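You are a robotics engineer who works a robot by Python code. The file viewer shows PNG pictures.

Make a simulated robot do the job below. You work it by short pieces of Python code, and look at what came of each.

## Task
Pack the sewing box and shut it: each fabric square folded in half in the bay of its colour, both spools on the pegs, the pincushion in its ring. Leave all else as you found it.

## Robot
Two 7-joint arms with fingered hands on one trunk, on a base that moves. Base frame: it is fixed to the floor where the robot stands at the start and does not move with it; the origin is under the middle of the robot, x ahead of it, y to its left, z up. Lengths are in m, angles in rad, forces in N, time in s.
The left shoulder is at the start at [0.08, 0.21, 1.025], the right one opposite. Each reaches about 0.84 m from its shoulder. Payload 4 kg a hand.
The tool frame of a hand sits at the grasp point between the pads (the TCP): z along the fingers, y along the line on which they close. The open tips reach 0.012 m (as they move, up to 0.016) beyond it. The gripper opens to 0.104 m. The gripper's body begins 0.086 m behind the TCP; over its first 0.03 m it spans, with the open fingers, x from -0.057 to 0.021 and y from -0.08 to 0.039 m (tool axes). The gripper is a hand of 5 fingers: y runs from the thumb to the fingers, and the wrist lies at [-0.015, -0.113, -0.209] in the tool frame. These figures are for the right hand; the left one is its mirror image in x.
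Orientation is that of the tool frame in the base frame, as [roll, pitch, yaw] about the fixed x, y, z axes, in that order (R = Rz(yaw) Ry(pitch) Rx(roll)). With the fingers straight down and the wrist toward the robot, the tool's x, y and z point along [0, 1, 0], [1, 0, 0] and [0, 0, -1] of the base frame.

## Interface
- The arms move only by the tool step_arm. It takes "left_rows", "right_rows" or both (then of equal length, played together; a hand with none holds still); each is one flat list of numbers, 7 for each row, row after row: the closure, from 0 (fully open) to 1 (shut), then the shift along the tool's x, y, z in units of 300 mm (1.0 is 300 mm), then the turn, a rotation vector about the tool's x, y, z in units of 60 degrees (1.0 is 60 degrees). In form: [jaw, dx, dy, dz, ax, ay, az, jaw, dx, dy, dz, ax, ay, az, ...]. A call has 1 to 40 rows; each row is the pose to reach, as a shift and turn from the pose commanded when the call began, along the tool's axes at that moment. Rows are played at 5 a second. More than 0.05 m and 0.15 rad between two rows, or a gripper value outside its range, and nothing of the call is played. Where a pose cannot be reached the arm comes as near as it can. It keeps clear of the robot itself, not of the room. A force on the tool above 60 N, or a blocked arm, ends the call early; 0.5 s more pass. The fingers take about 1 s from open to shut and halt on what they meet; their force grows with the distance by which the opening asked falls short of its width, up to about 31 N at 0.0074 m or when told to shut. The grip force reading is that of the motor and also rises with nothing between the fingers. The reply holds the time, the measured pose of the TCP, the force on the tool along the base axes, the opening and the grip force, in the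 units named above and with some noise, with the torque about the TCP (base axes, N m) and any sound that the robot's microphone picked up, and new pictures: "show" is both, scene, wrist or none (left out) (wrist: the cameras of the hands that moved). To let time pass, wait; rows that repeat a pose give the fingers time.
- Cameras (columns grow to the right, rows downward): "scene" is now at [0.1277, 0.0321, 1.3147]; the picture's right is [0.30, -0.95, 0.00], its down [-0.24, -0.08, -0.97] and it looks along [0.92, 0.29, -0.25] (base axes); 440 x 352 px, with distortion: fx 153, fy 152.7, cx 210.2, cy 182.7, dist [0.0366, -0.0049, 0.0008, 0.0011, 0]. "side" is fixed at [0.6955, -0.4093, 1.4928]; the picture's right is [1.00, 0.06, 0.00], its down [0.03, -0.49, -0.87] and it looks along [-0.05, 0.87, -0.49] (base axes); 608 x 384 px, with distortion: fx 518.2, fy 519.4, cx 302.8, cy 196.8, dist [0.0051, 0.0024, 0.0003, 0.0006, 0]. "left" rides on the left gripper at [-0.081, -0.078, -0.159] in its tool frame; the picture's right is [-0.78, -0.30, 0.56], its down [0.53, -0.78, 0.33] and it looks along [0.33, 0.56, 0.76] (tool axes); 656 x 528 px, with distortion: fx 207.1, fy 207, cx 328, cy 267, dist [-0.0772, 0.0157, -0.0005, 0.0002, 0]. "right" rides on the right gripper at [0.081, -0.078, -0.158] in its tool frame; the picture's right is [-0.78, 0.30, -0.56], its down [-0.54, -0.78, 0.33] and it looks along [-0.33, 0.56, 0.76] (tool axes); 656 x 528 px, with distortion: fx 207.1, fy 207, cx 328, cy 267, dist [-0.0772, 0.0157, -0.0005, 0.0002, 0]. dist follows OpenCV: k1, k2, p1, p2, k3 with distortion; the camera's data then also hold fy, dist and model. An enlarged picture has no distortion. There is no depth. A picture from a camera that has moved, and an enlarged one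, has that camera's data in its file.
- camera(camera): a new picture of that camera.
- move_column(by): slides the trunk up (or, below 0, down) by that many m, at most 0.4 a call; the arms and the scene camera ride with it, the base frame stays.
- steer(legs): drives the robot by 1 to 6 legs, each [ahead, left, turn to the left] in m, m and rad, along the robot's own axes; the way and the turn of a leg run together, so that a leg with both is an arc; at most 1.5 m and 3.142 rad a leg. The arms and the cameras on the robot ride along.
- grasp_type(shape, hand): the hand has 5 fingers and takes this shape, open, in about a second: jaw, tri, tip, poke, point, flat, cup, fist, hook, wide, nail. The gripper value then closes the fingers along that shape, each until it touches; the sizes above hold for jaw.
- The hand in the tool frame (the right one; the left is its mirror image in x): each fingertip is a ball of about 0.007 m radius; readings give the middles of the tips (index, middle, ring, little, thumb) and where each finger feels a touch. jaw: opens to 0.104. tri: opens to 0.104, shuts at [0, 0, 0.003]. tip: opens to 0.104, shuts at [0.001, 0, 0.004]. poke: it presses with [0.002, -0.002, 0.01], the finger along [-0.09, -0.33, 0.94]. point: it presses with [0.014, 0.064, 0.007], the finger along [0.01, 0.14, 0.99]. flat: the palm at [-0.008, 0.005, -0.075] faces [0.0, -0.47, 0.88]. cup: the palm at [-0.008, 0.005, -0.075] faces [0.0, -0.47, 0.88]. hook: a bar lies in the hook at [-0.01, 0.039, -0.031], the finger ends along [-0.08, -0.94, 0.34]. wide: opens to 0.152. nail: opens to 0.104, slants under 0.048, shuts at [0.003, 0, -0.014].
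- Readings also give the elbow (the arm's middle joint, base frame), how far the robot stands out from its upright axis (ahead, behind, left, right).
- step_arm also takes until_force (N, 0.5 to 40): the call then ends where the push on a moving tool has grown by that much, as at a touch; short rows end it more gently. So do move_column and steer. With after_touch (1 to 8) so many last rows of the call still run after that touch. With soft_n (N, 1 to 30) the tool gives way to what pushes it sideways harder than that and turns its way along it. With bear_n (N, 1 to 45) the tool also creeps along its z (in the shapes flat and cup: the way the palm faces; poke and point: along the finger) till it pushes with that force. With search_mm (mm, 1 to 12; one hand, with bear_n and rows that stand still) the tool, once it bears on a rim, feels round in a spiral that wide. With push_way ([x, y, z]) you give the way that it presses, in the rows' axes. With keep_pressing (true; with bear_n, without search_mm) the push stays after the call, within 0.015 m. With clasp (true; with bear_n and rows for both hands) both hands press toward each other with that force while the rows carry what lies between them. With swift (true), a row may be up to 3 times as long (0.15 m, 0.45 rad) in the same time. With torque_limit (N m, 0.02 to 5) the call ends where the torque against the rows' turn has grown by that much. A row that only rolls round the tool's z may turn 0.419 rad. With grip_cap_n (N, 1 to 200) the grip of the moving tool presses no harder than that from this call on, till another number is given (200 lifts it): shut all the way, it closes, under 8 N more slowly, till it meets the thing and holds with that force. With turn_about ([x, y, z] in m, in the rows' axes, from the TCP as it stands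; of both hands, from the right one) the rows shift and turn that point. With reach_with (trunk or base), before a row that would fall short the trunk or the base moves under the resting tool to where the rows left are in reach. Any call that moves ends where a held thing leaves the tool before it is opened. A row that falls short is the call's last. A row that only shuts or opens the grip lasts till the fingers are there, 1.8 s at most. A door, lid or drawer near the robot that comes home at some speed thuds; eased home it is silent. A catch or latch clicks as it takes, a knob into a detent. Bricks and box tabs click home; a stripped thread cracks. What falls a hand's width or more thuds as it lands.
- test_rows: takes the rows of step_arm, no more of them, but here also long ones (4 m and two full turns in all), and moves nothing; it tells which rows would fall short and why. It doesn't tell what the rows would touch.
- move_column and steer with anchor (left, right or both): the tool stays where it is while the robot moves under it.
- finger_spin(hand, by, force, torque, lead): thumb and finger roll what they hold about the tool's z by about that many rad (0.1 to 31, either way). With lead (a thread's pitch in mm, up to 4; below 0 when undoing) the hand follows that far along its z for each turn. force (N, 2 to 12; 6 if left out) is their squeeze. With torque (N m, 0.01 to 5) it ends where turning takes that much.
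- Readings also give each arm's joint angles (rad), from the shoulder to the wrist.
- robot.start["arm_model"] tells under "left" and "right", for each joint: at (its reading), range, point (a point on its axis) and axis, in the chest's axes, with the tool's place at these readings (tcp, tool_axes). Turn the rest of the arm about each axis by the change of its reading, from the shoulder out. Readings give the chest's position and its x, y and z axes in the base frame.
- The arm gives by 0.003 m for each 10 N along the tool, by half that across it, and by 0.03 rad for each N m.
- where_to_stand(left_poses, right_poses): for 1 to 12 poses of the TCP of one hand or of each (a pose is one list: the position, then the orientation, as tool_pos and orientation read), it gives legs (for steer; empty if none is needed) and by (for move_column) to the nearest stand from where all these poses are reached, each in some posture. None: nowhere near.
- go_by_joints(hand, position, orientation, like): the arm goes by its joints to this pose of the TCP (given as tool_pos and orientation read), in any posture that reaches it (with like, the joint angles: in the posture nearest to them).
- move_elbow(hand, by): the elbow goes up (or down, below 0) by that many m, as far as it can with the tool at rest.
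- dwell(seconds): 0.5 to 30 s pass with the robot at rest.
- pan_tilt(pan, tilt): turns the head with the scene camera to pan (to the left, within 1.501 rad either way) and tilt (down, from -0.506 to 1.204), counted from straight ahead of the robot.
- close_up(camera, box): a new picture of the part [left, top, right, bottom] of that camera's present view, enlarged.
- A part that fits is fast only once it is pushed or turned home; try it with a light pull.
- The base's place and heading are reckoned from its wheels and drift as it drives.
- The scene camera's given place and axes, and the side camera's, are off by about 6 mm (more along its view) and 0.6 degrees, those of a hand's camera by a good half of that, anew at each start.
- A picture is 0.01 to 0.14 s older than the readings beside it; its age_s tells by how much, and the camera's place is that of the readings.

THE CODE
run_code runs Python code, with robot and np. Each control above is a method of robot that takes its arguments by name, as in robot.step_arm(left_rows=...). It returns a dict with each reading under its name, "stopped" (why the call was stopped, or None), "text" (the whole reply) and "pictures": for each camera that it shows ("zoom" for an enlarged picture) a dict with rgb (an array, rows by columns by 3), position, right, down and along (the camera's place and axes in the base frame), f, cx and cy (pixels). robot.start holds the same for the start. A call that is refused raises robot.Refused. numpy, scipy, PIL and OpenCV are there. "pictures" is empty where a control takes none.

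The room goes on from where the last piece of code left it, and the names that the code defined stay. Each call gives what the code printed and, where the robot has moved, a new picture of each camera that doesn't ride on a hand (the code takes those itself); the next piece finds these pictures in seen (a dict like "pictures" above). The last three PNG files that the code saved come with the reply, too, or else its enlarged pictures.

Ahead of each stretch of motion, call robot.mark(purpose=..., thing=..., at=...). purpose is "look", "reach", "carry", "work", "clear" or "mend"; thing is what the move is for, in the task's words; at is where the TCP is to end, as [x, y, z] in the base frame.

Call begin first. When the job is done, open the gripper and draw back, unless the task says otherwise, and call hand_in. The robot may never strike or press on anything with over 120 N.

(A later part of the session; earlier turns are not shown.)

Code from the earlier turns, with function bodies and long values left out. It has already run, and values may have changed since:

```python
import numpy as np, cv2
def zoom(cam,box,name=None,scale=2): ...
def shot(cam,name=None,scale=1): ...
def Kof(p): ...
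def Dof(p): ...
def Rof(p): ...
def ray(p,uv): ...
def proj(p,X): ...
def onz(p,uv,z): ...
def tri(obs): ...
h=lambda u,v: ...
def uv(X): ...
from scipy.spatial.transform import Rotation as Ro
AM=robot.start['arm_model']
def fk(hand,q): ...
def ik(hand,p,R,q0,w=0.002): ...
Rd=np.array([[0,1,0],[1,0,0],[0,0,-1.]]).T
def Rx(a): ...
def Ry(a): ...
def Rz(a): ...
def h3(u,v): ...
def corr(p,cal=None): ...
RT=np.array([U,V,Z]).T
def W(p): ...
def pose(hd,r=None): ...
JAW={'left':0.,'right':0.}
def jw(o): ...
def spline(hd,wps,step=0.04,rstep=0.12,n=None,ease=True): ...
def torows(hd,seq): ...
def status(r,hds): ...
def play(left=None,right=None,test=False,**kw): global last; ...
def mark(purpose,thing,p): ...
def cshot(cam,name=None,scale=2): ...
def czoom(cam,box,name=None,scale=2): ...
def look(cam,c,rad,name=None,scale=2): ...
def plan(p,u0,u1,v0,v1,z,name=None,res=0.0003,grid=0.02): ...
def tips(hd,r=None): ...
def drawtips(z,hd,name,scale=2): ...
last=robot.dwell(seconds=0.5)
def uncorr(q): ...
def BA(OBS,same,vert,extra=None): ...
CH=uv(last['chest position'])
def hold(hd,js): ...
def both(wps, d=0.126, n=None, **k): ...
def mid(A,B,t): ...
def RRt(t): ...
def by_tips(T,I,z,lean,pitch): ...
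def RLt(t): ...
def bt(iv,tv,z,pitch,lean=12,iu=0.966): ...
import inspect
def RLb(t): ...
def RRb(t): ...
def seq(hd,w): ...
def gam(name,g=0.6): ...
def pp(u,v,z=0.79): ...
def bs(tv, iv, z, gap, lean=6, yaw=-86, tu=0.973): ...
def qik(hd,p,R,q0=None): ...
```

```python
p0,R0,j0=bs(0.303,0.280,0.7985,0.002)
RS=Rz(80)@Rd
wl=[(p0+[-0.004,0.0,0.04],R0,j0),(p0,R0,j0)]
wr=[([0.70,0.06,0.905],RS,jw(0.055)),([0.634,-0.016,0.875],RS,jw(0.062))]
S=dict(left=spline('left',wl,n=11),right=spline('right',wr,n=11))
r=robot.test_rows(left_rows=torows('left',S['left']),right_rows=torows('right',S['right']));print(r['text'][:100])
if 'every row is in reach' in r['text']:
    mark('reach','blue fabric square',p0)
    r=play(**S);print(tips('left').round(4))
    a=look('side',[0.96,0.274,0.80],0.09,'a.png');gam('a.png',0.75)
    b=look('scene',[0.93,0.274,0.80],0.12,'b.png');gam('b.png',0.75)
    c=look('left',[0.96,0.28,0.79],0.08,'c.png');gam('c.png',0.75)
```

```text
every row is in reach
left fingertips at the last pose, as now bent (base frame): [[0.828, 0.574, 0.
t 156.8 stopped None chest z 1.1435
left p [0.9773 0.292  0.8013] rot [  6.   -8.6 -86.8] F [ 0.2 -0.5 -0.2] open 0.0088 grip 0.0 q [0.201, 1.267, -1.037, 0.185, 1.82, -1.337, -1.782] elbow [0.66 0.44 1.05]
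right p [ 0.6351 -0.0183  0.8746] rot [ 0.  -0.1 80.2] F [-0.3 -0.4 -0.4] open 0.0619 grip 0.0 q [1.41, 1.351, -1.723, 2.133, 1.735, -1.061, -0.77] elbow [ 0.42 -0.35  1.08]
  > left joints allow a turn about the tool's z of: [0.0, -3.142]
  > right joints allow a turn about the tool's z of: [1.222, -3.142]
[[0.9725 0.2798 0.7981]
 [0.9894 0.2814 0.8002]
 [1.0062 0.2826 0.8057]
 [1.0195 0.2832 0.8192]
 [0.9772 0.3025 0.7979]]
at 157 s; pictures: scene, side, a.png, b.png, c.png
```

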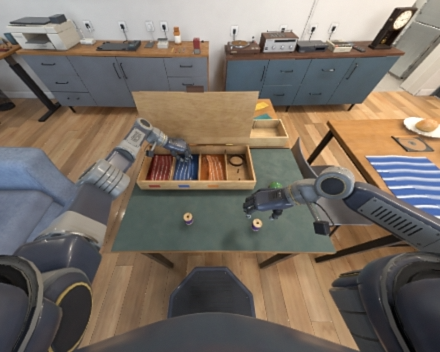

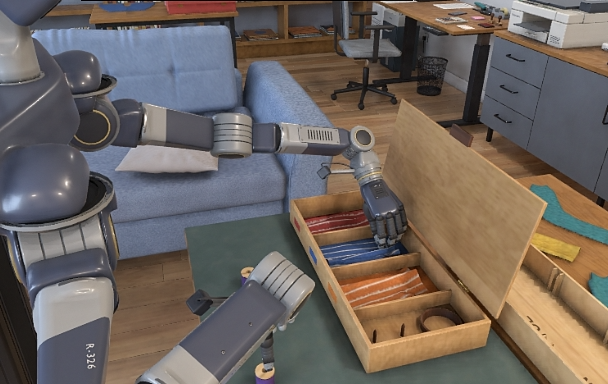

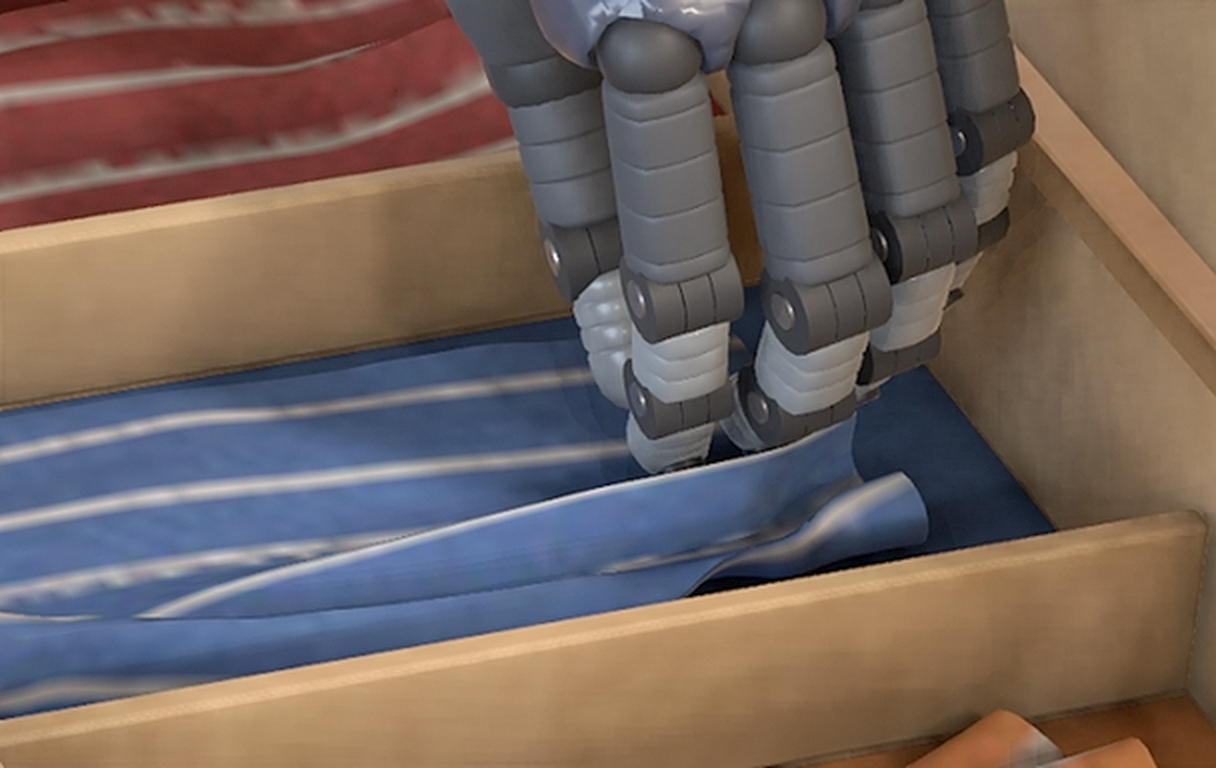

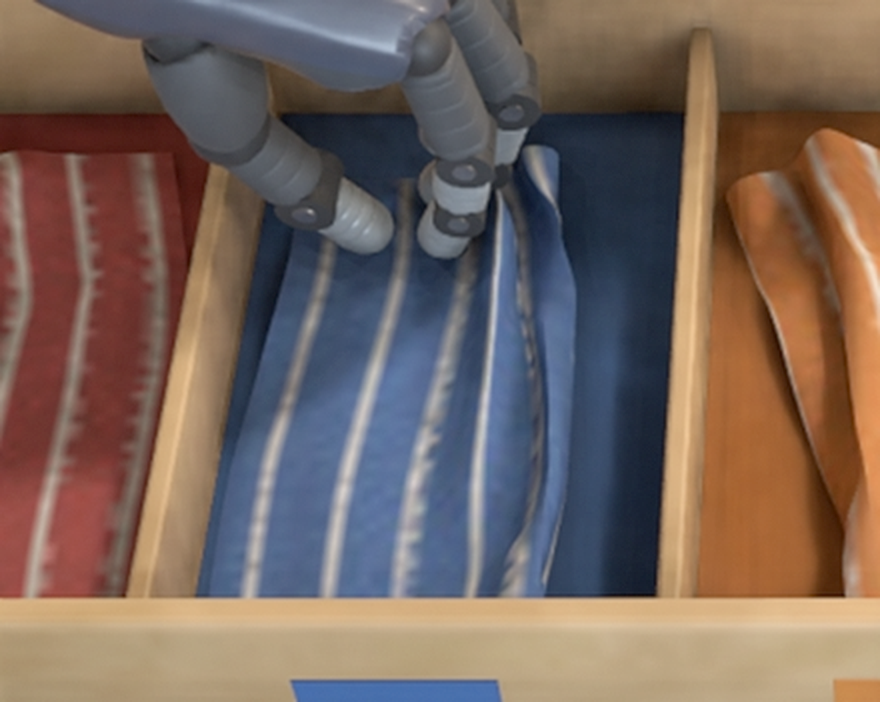

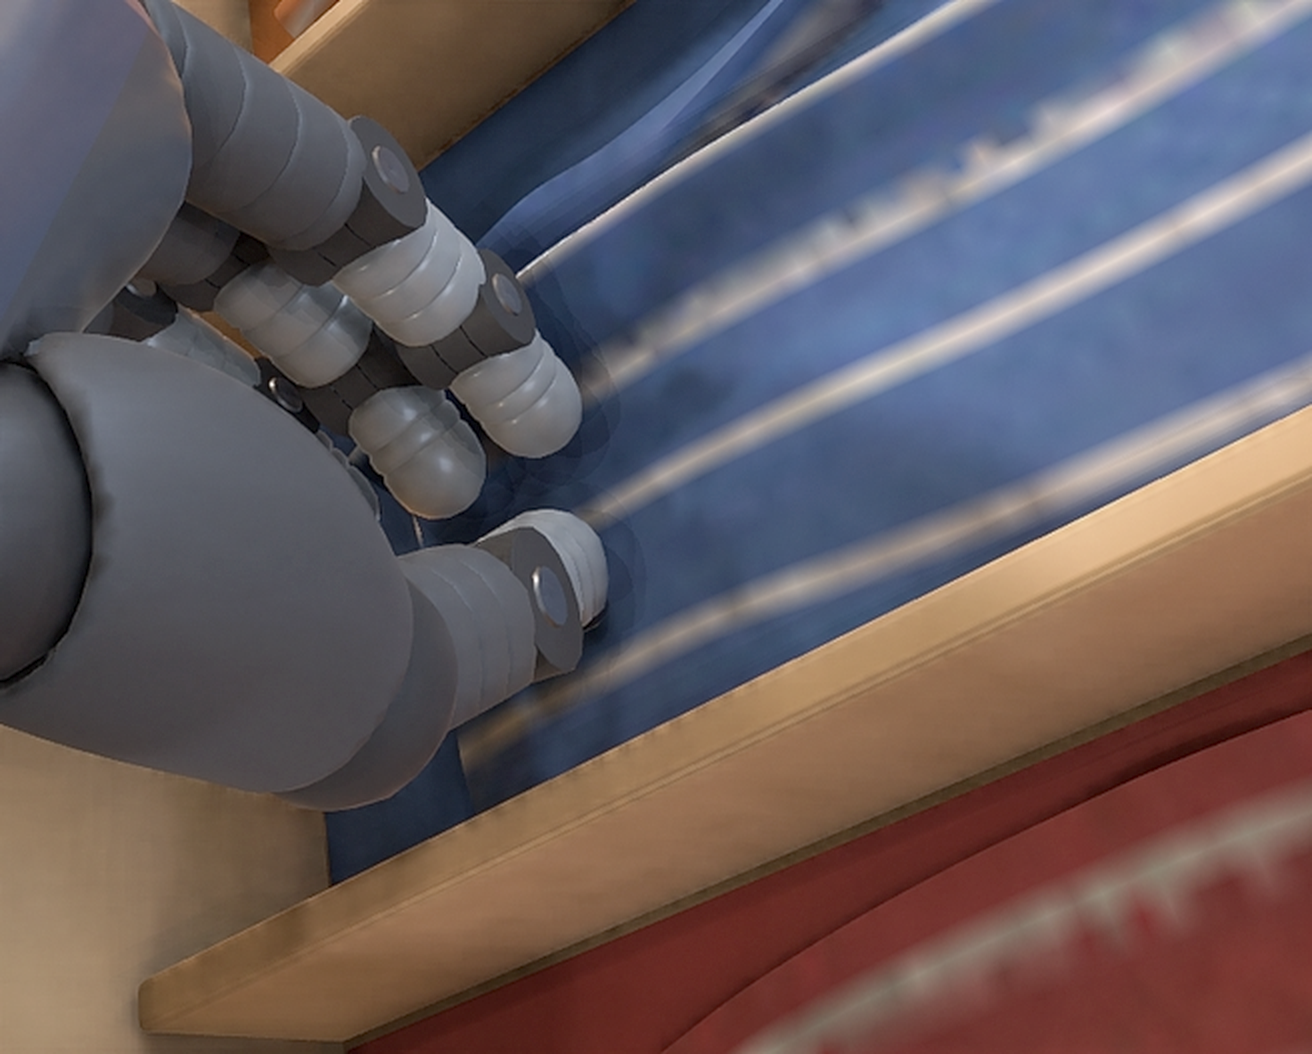

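```python
ivs=[0.280,0.280,0.280,0.275,0.268,0.260,0.252,0.245,0.240,0.238]
gs=[0.0025,0.003,0.003,0.0038,0.0045,0.005,0.005,0.005,0.005,0.005]
ys=np.linspace(-86,-83,10)
seq_=[bs(0.3025,iv,0.7975,g,yaw=y,tu=0.976) for iv,g,y in zip(ivs,gs,ys)]
seq_=[(p,R,JAW['left'] if i<3 else j) for i,(p,R,j) in enumerate(seq_)]
r=robot.test_rows(left_rows=torows('left',seq_));print(r['text'][:200])
if 'every row is in reach' in r['text']:
    mark('work','blue fabric square',seq_[-1][0])
    r=play(left=seq_,bear_n=3.5);print(tips('left').round(4))
    a=look('side',[0.96,0.274,0.80],0.09,'a.png');gam('a.png',0.75)
    b=look('scene',[0.93,0.274,0.80],0.12,'b.png');gam('b.png',0.75)
    c=look('left',[0.96,0.28,0.79],0.08,'c.png');gam('c.png',0.75)
```

```text
every row is in reach
left fingertips at the last pose, as now bent (base frame): [[0.833, 0.565, 0.801], [0.848, 0.572, 0.803], [0.863, 0.579, 0.809], [0.876, 0.584, 0.823], [0.829, 0.587, 0.801]]
t 159.3 stopped None chest z 1.1435
left p [0.9792 0.27   0.8018] rot [  6.3  -6.  -84. ] F [0.8 0.4 3.4] open 0.053 grip 0.0 q [0.22, 1.236, -1.065, 0.346, 1.754, -1.241, -1.614] elbow [0.66 0.44 1.04]
  > left joints allow a turn about the tool's z of: [0.0, -2.967]
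[[0.9775 0.2383 0.8001]
 [0.9934 0.2395 0.8022]
 [1.0097 0.2414 0.8069]
 [1.023  0.242  0.822 ]
 [0.9761 0.3084 0.7963]]
at 159 s; pictures: scene, side, a.png, b.png, c.png
```

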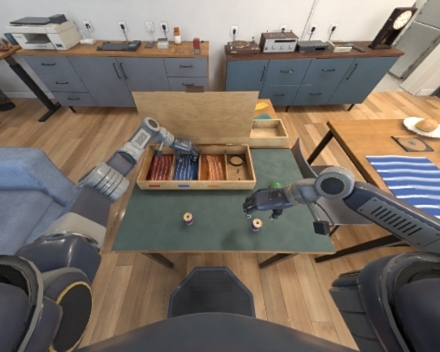

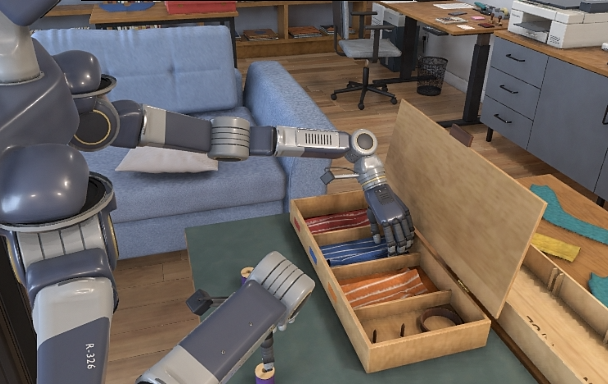

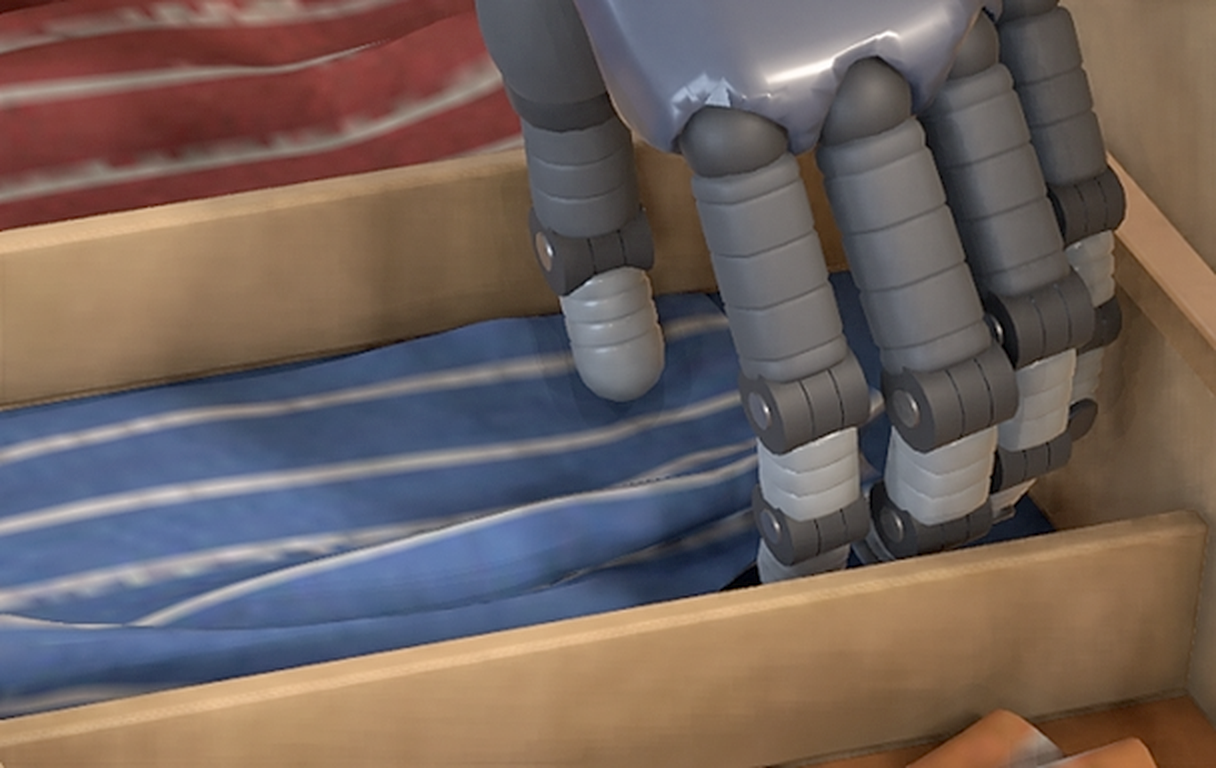

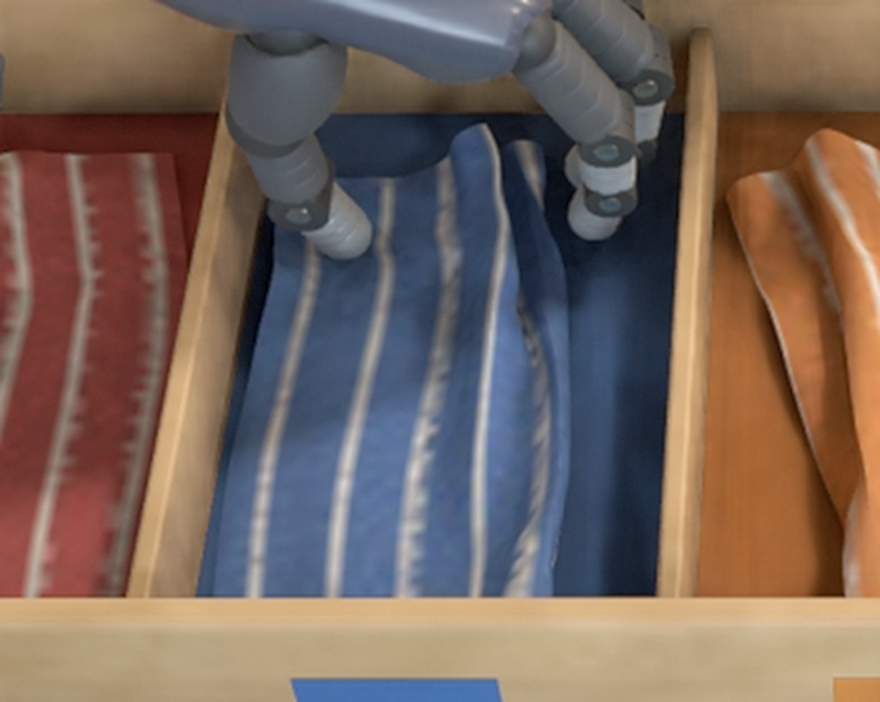

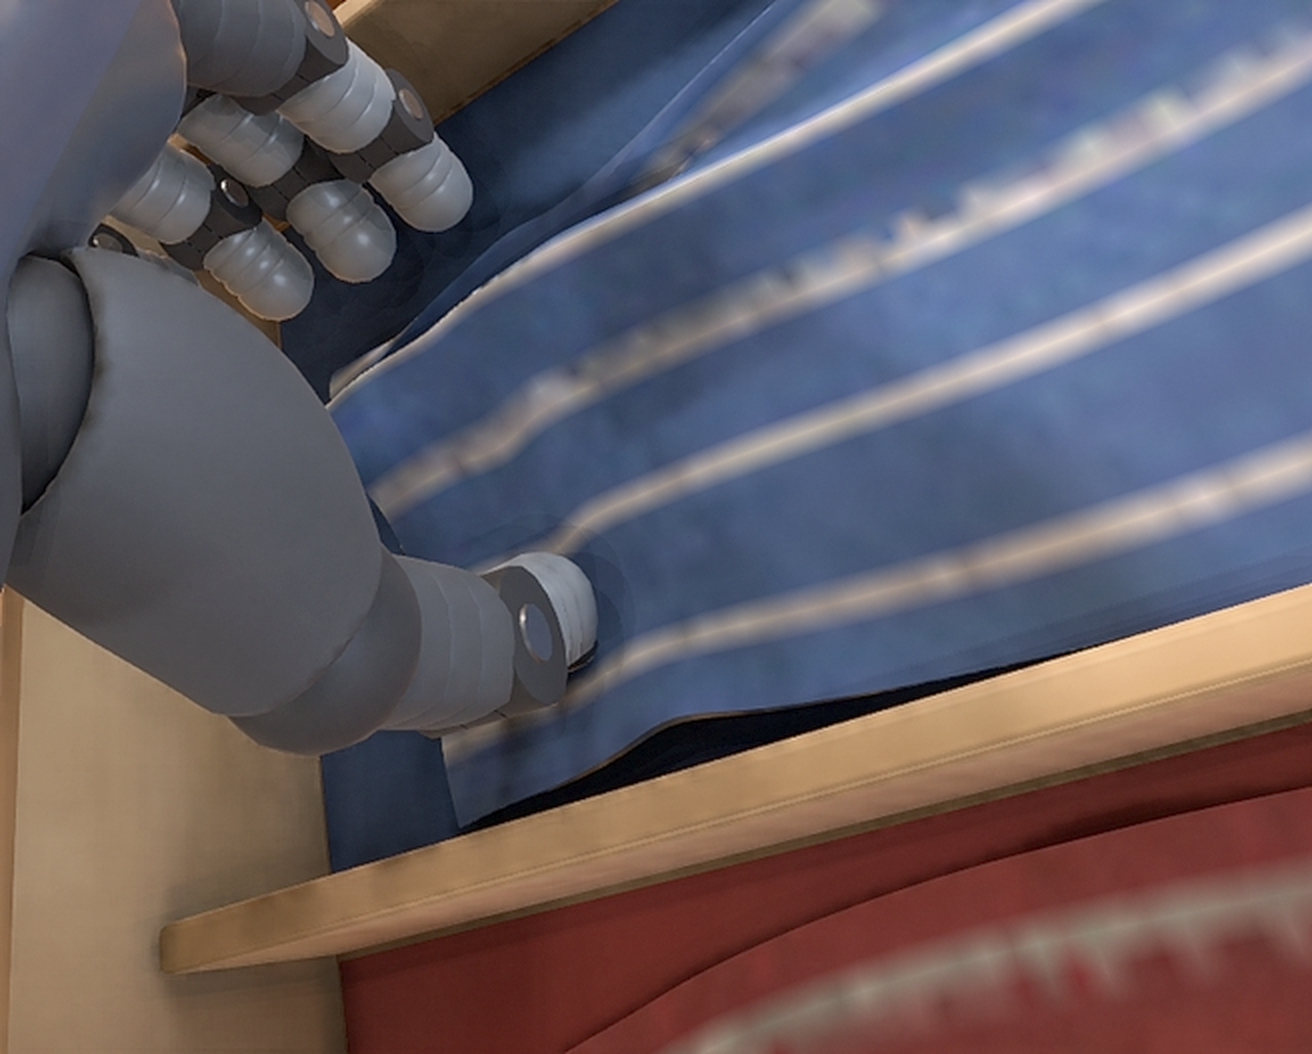

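```python
print(last['left_fingertips'],RT.T@np.array(last['left_moment']),last['text'].count('touch'))
print([l for l in last['text'].split('\n') if 'touch' in l or 'feel' in l])
sc=look('scene',[0.955,0.265,0.80],0.06,'a.png');gam('a.png',0.7)
plan(sc,0.88,1.03,0.21,0.34,0.800,'b.png',res=0.00018,grid=0.01);gam('b.png',0.7)
sd=look('side',[0.95,0.265,0.80],0.06,None)
plan(sd,0.88,1.03,0.21,0.34,0.800,'c.png',res=0.00018,grid=0.01);gam('c.png',0.7)
print(uv(sc['position']),uv(sd['position']))
```

```text
[[-0.0055, 0.031, 0.0044], [0.0106, 0.0317, 0.0041], [0.0274, 0.032, 0.0012], [0.0422, 0.0344, -0.0121], [0.0008, -0.0389, 0.0015]] [0.1869 0.0195 0.    ] 0
[]
[0.4226 0.1531 1.3798] [ 0.5212 -0.6129  1.4892]
at 159 s; pictures: a.png, b.png, c.png
```

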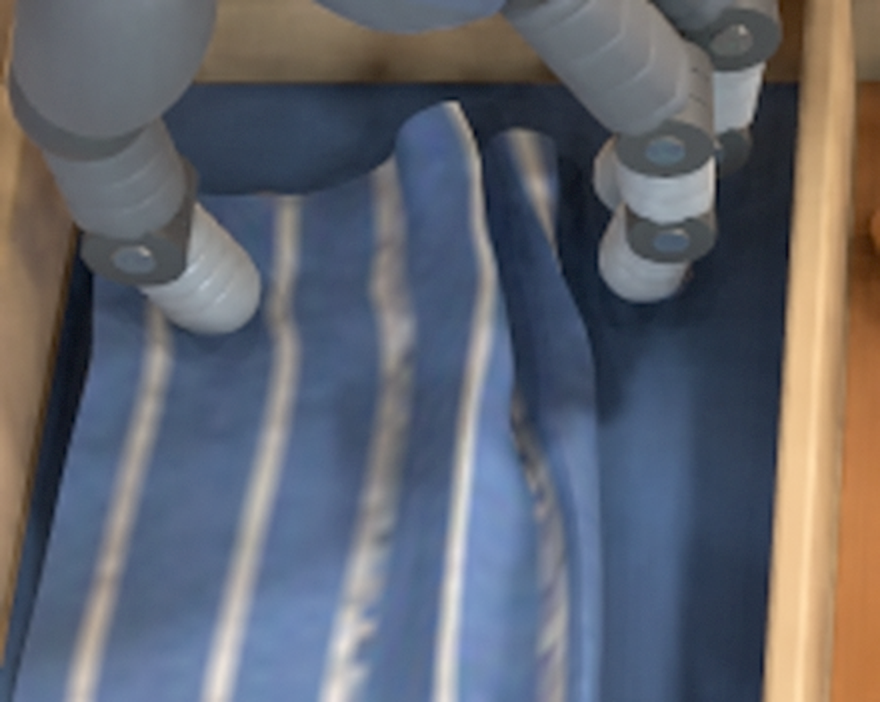

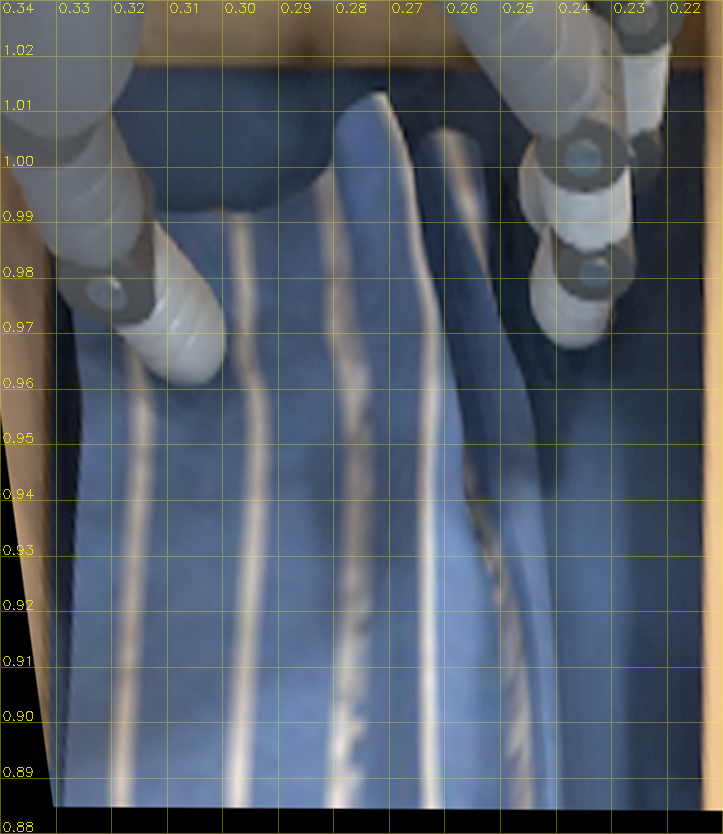

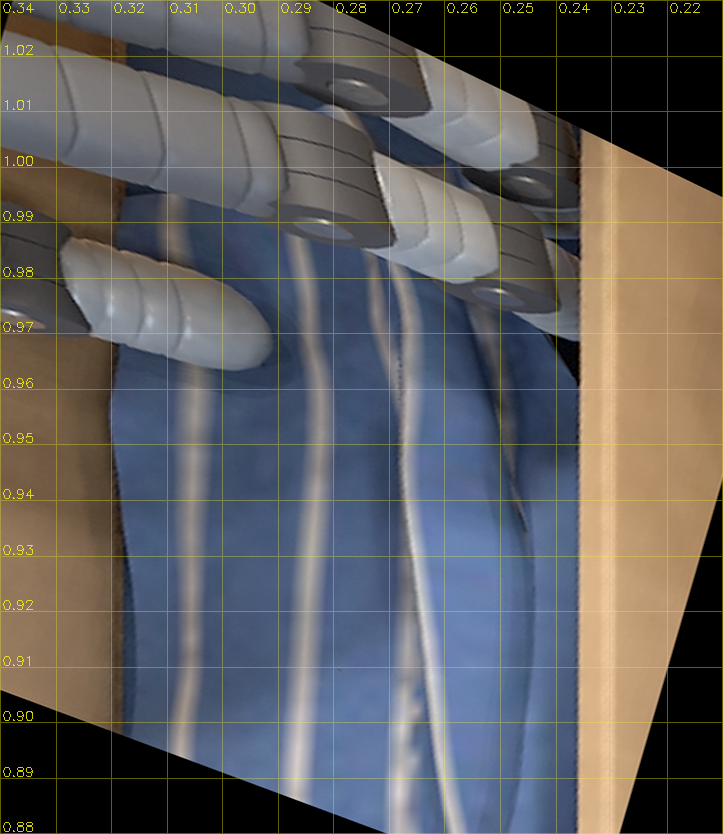

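```python
kw=dict(lean=2.5,yaw=-83,tu=0.965)
pA,RA,jA=bs(0.302,0.255,0.7985,0.0012,**kw)
p,R=pose('left');j=JAW['left']
seq1=[(p+[0,0,0.006],R,j),(p+[-0.002,0.001,0.018],mid(R,RA,0.3),j),((p+pA)/2+[0,0,0.024],mid(R,RA,0.7),(j+jA)/2),(pA+[0,-0.001,0.022],RA,jA),(pA+[0,-0.001,0.013],RA,jA),(pA+[0,0,0.004],RA,jA),(pA,RA,jA)]
r=robot.test_rows(left_rows=torows('left',seq1));print(r['text'][:100],pA)
if 'every row is in reach' in r['text']:
    mark('reach','blue fabric square',pA)
    r=play(left=seq1);print(tips('left').round(4))
    a=look('side',[0.96,0.274,0.80],0.07,'a.png');gam('a.png',0.75)
    b=look('scene',[0.955,0.27,0.80],0.07,'b.png');gam('b.png',0.7)
    c=look('left',[0.96,0.27,0.79],0.06,'c.png');gam('c.png',0.7)
```

```text
every row is in reach
left fingertips at the last pose, as now bent (base frame): [[0.829, 0.551, 0. [0.9677 0.2788 0.8027]
t 161.2 stopped None chest z 1.1435
left p [0.9671 0.2784 0.8019] rot [  2.4  -3.1 -82.9] F [ 0.1 -0.7  0.5] open 0.0308 grip 0.0 q [0.225, 1.246, -1.077, 0.354, 1.712, -1.292, -1.532] elbow [0.66 0.44 1.04]
  > left joints allow a turn about the tool's z of: [0.0, -2.967]
[[0.964  0.2555 0.7992]
 [0.98   0.2576 0.7998]
 [0.9981 0.259  0.8045]
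 [1.0107 0.2592 0.8162]
 [0.964  0.3008 0.7977]]
at 161 s; pictures: scene, side, a.png, b.png, c.png
```

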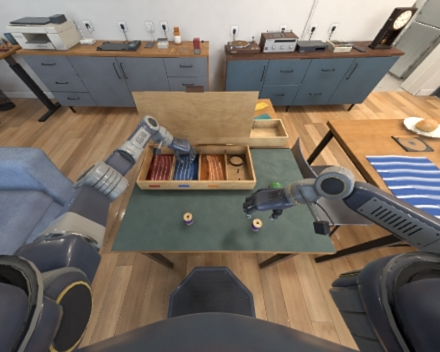

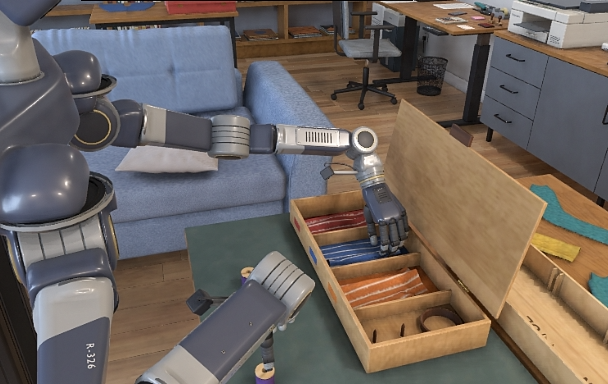

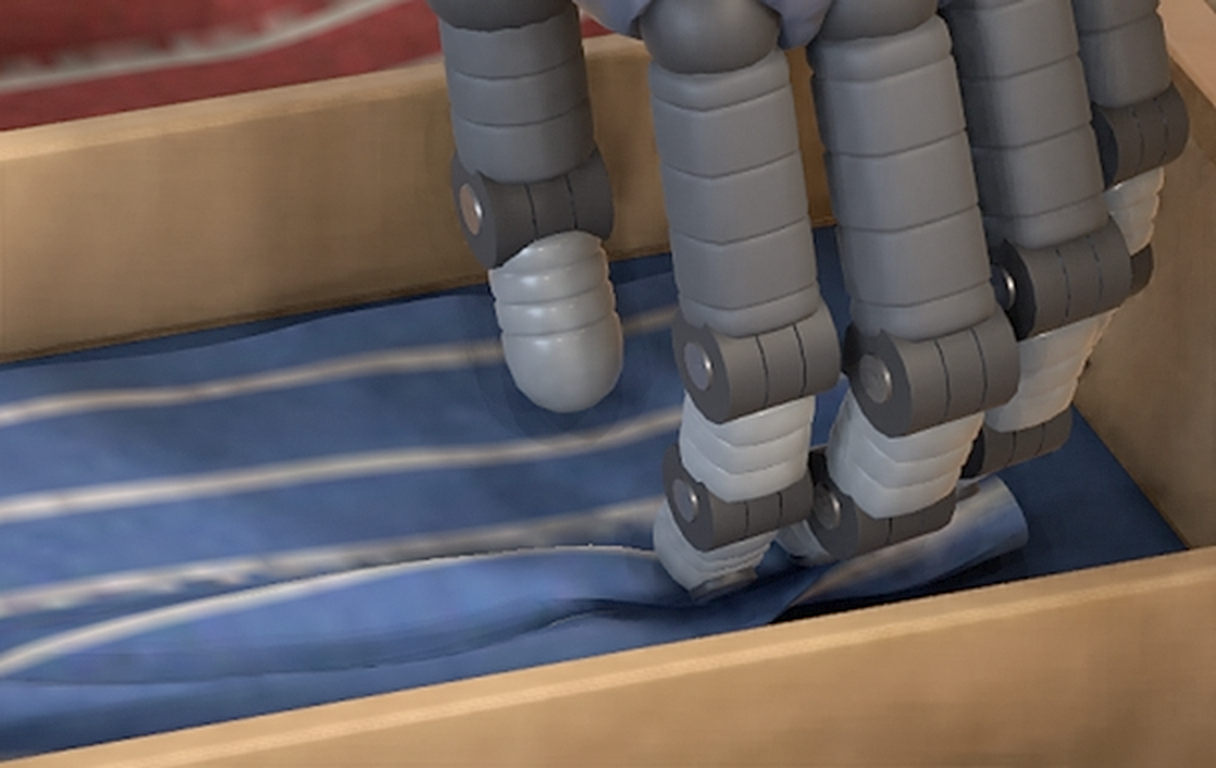

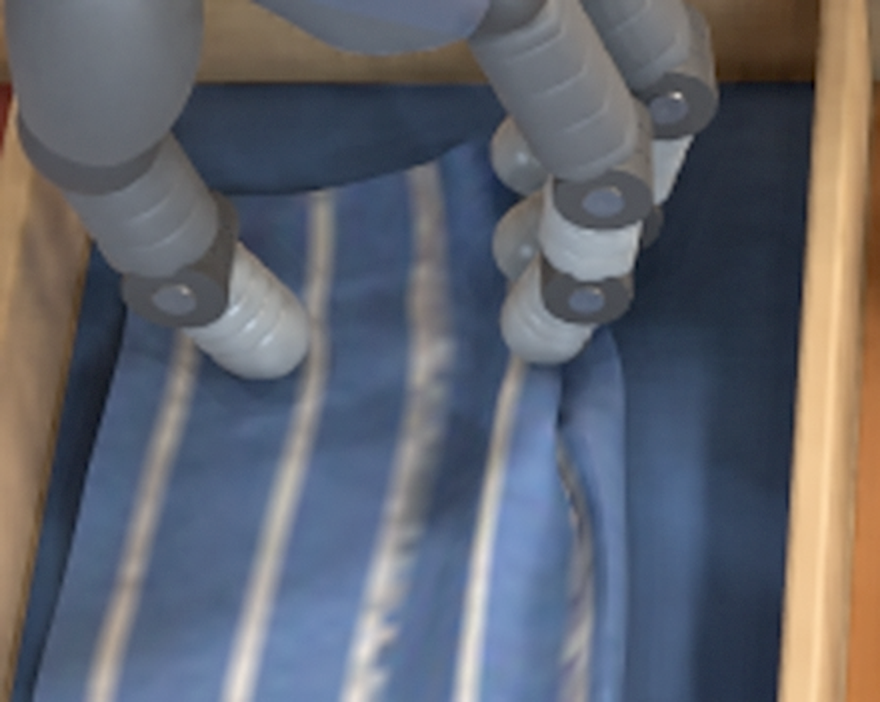

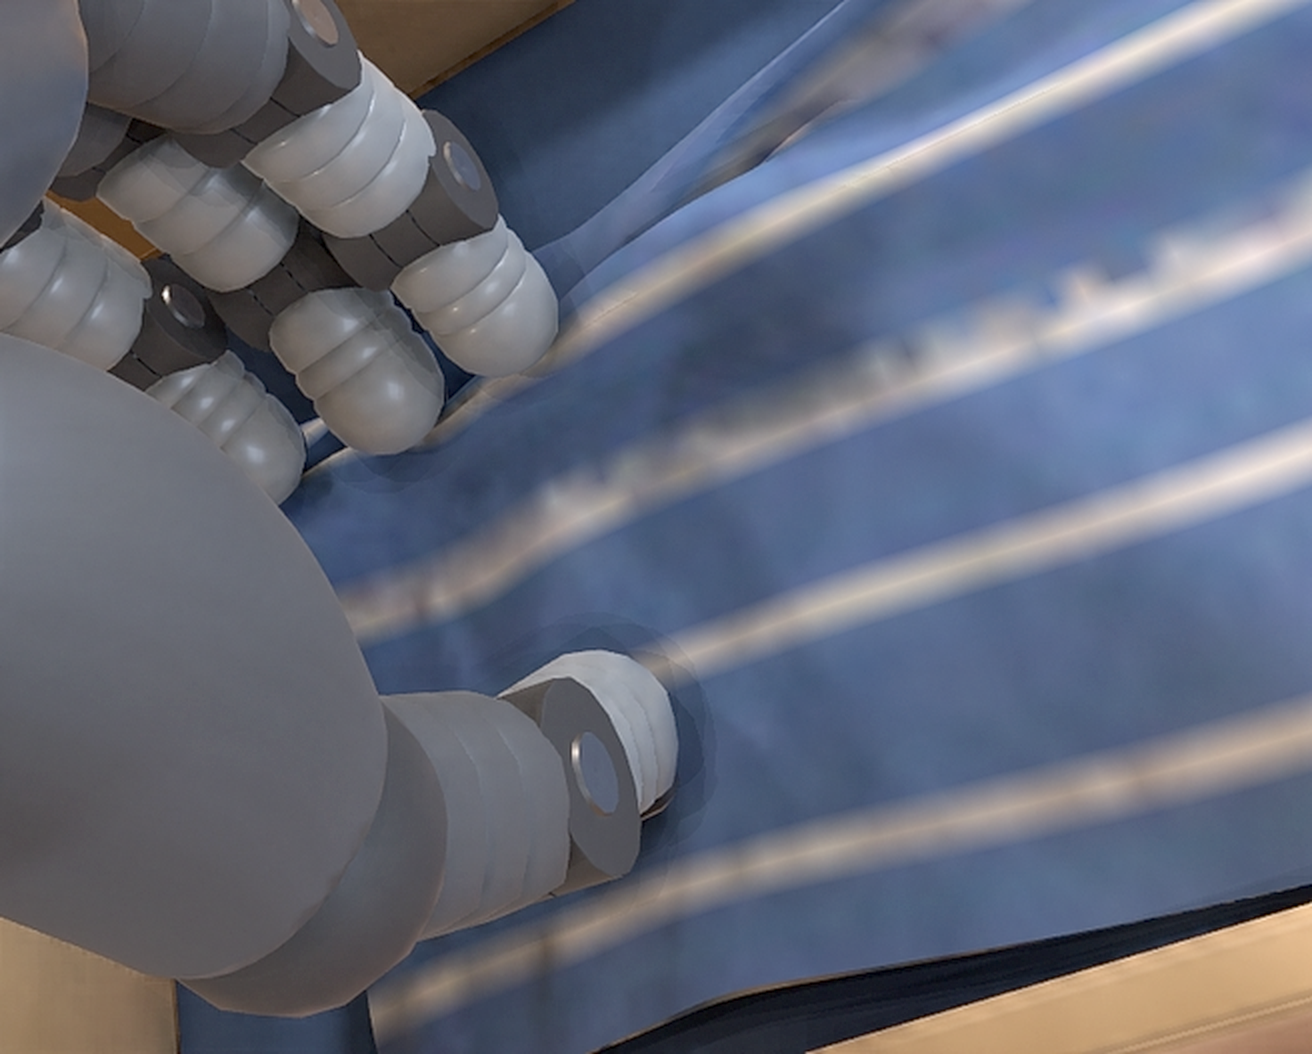

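```python
ivs=[0.255,0.255,0.255,0.2515,0.2475,0.2435,0.2395,0.236,0.2335]
tvs=[0.302,0.302,0.302,0.3015,0.301,0.3005,0.300,0.2995,0.299]
seq_=[bs(tv,iv,0.7975,0.0004,**kw) for iv,tv in zip(ivs,tvs)]
seq_=[(p,R,JAW['left'] if i<3 else j) for i,(p,R,j) in enumerate(seq_)]
r=robot.test_rows(left_rows=torows('left',seq_));print(r['text'][:100])
if 'every row is in reach' in r['text']:
    mark('work','blue fabric square',seq_[-1][0])
    r=play(left=seq_,bear_n=5);print(tips('left').round(4),RT.T@np.array(last['left_moment']))
    a=look('side',[0.96,0.274,0.80],0.09,'a.png');gam('a.png',0.75)
    b=look('scene',[0.94,0.27,0.80],0.10,'b.png');gam('b.png',0.7)
    c=look('left',[0.96,0.27,0.79],0.07,'c.png');gam('c.png',0.7)
```

```text
every row is in reach
left fingertips at the last pose, as now bent (base frame): [[0.831, 0.548, 0.
t 163.5 stopped None chest z 1.1437
left p [0.9686 0.2637 0.8   ] rot [  2.7  -1.5 -83.4] F [-1.3 -1.2  6.3] open 0.0513 grip 0.0 q [0.175, 1.258, -1.08, 0.318, 1.693, -1.278, -1.525] elbow [0.66 0.43 1.05]
  > left_touch: [-, [0.0098, 0.0569, -0.0181], -, -, -]
  > left joints allow a turn about the tool's z of: [0.0, -2.967]
[[0.9662 0.2319 0.7963]
 [0.9829 0.2343 0.7974]
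 [1.0001 0.2339 0.8015]
 [1.0138 0.2354 0.815 ]
 [0.9648 0.2988 0.7961]] [0.2251 0.0379 0.01  ]
at 163 s; pictures: scene, side, a.png, b.png, c.png
```

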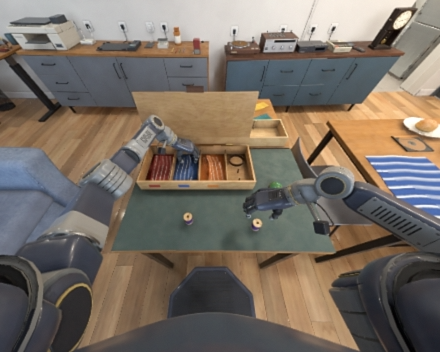

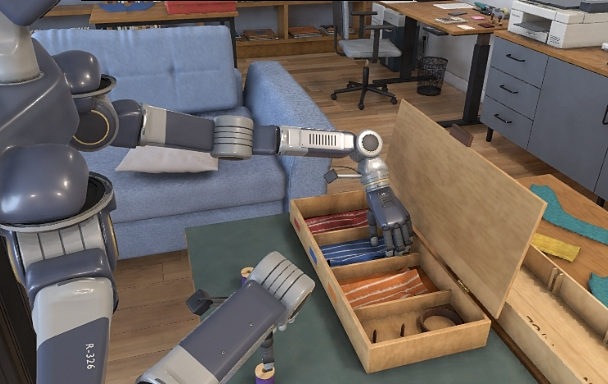

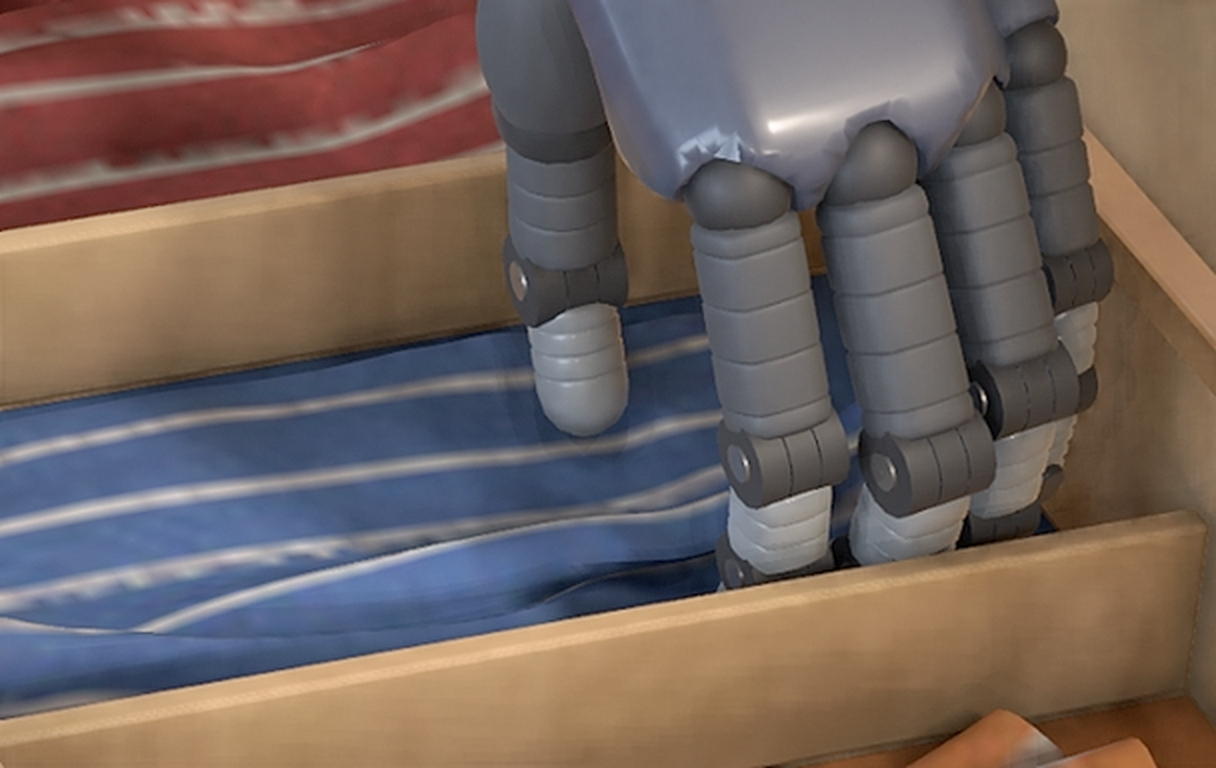

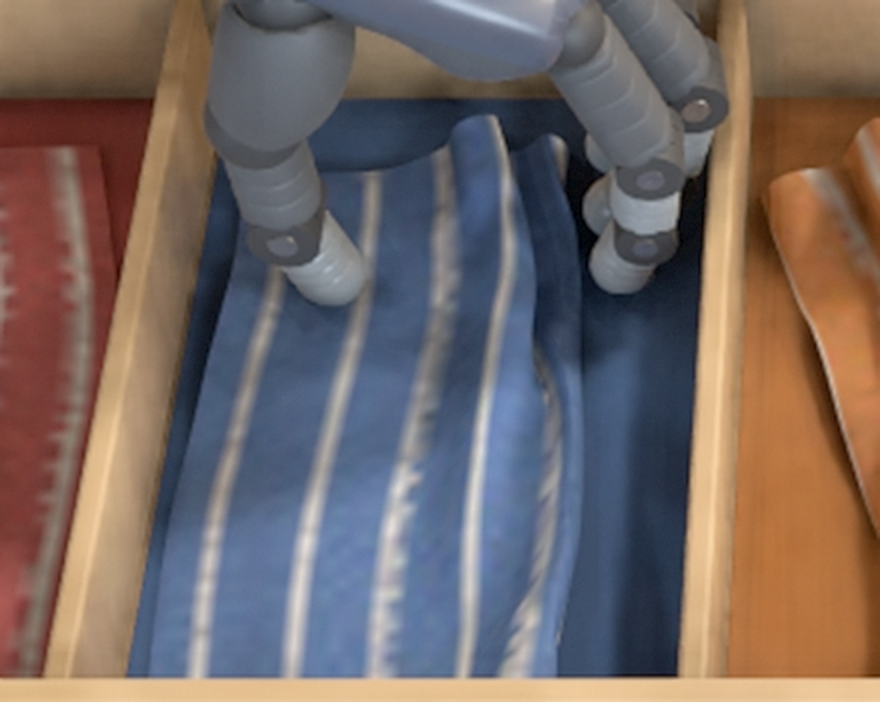

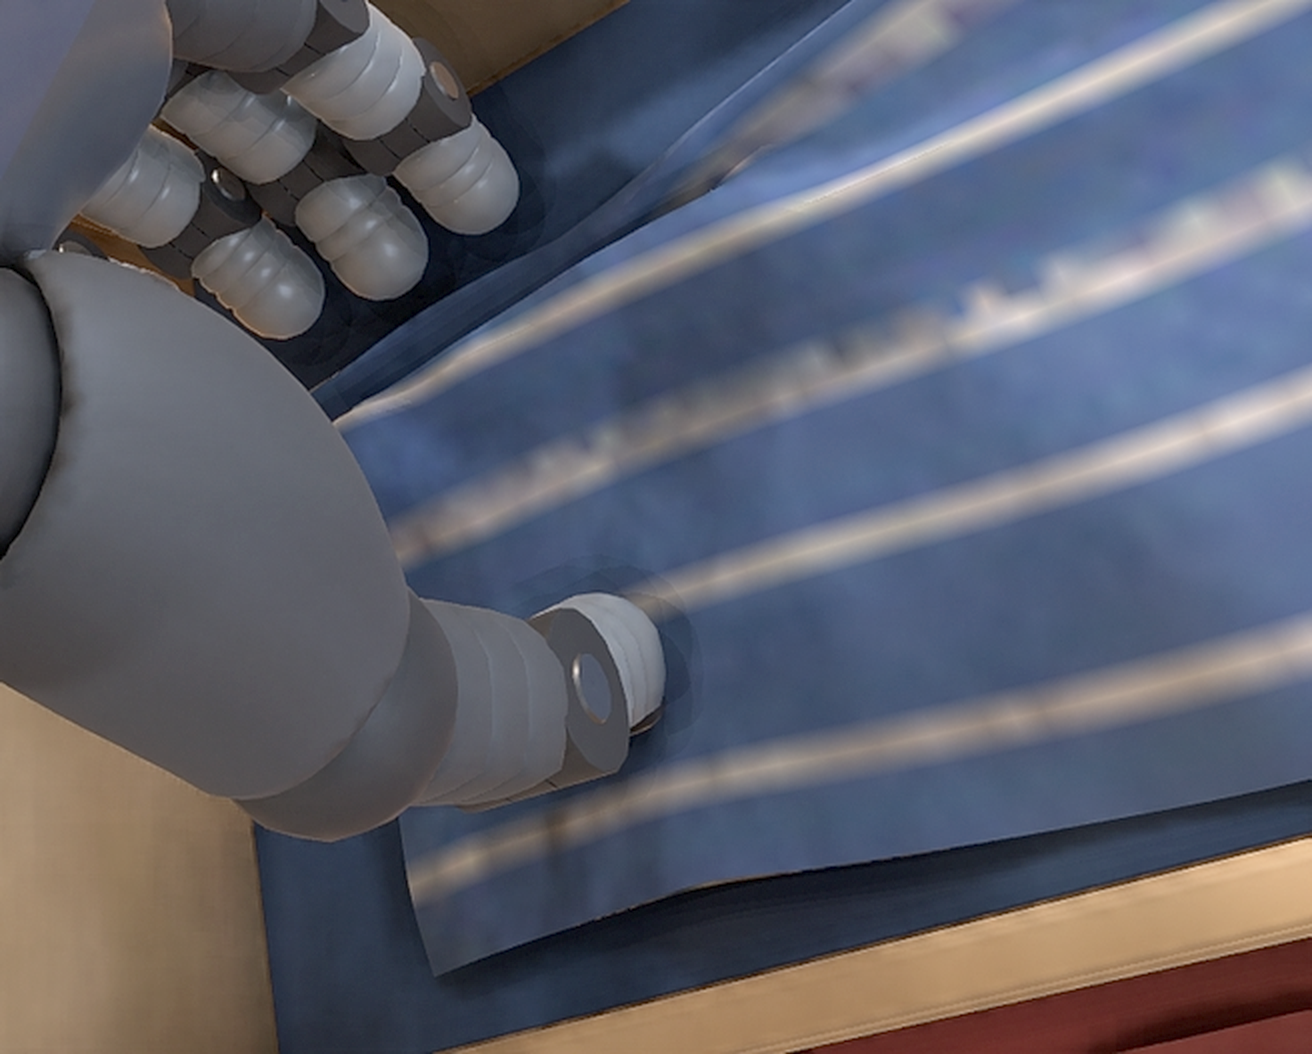

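```python
sc=look('scene',[0.955,0.265,0.80],0.06,None)
plan(sc,0.88,1.03,0.21,0.34,0.800,'b.png',res=0.00018,grid=0.01);gam('b.png',0.7)
l2=look('left',[0.95,0.31,0.79],0.05,'c.png');gam('c.png',0.45)
```

```text
at 163 s; pictures: b.png, c.png
```

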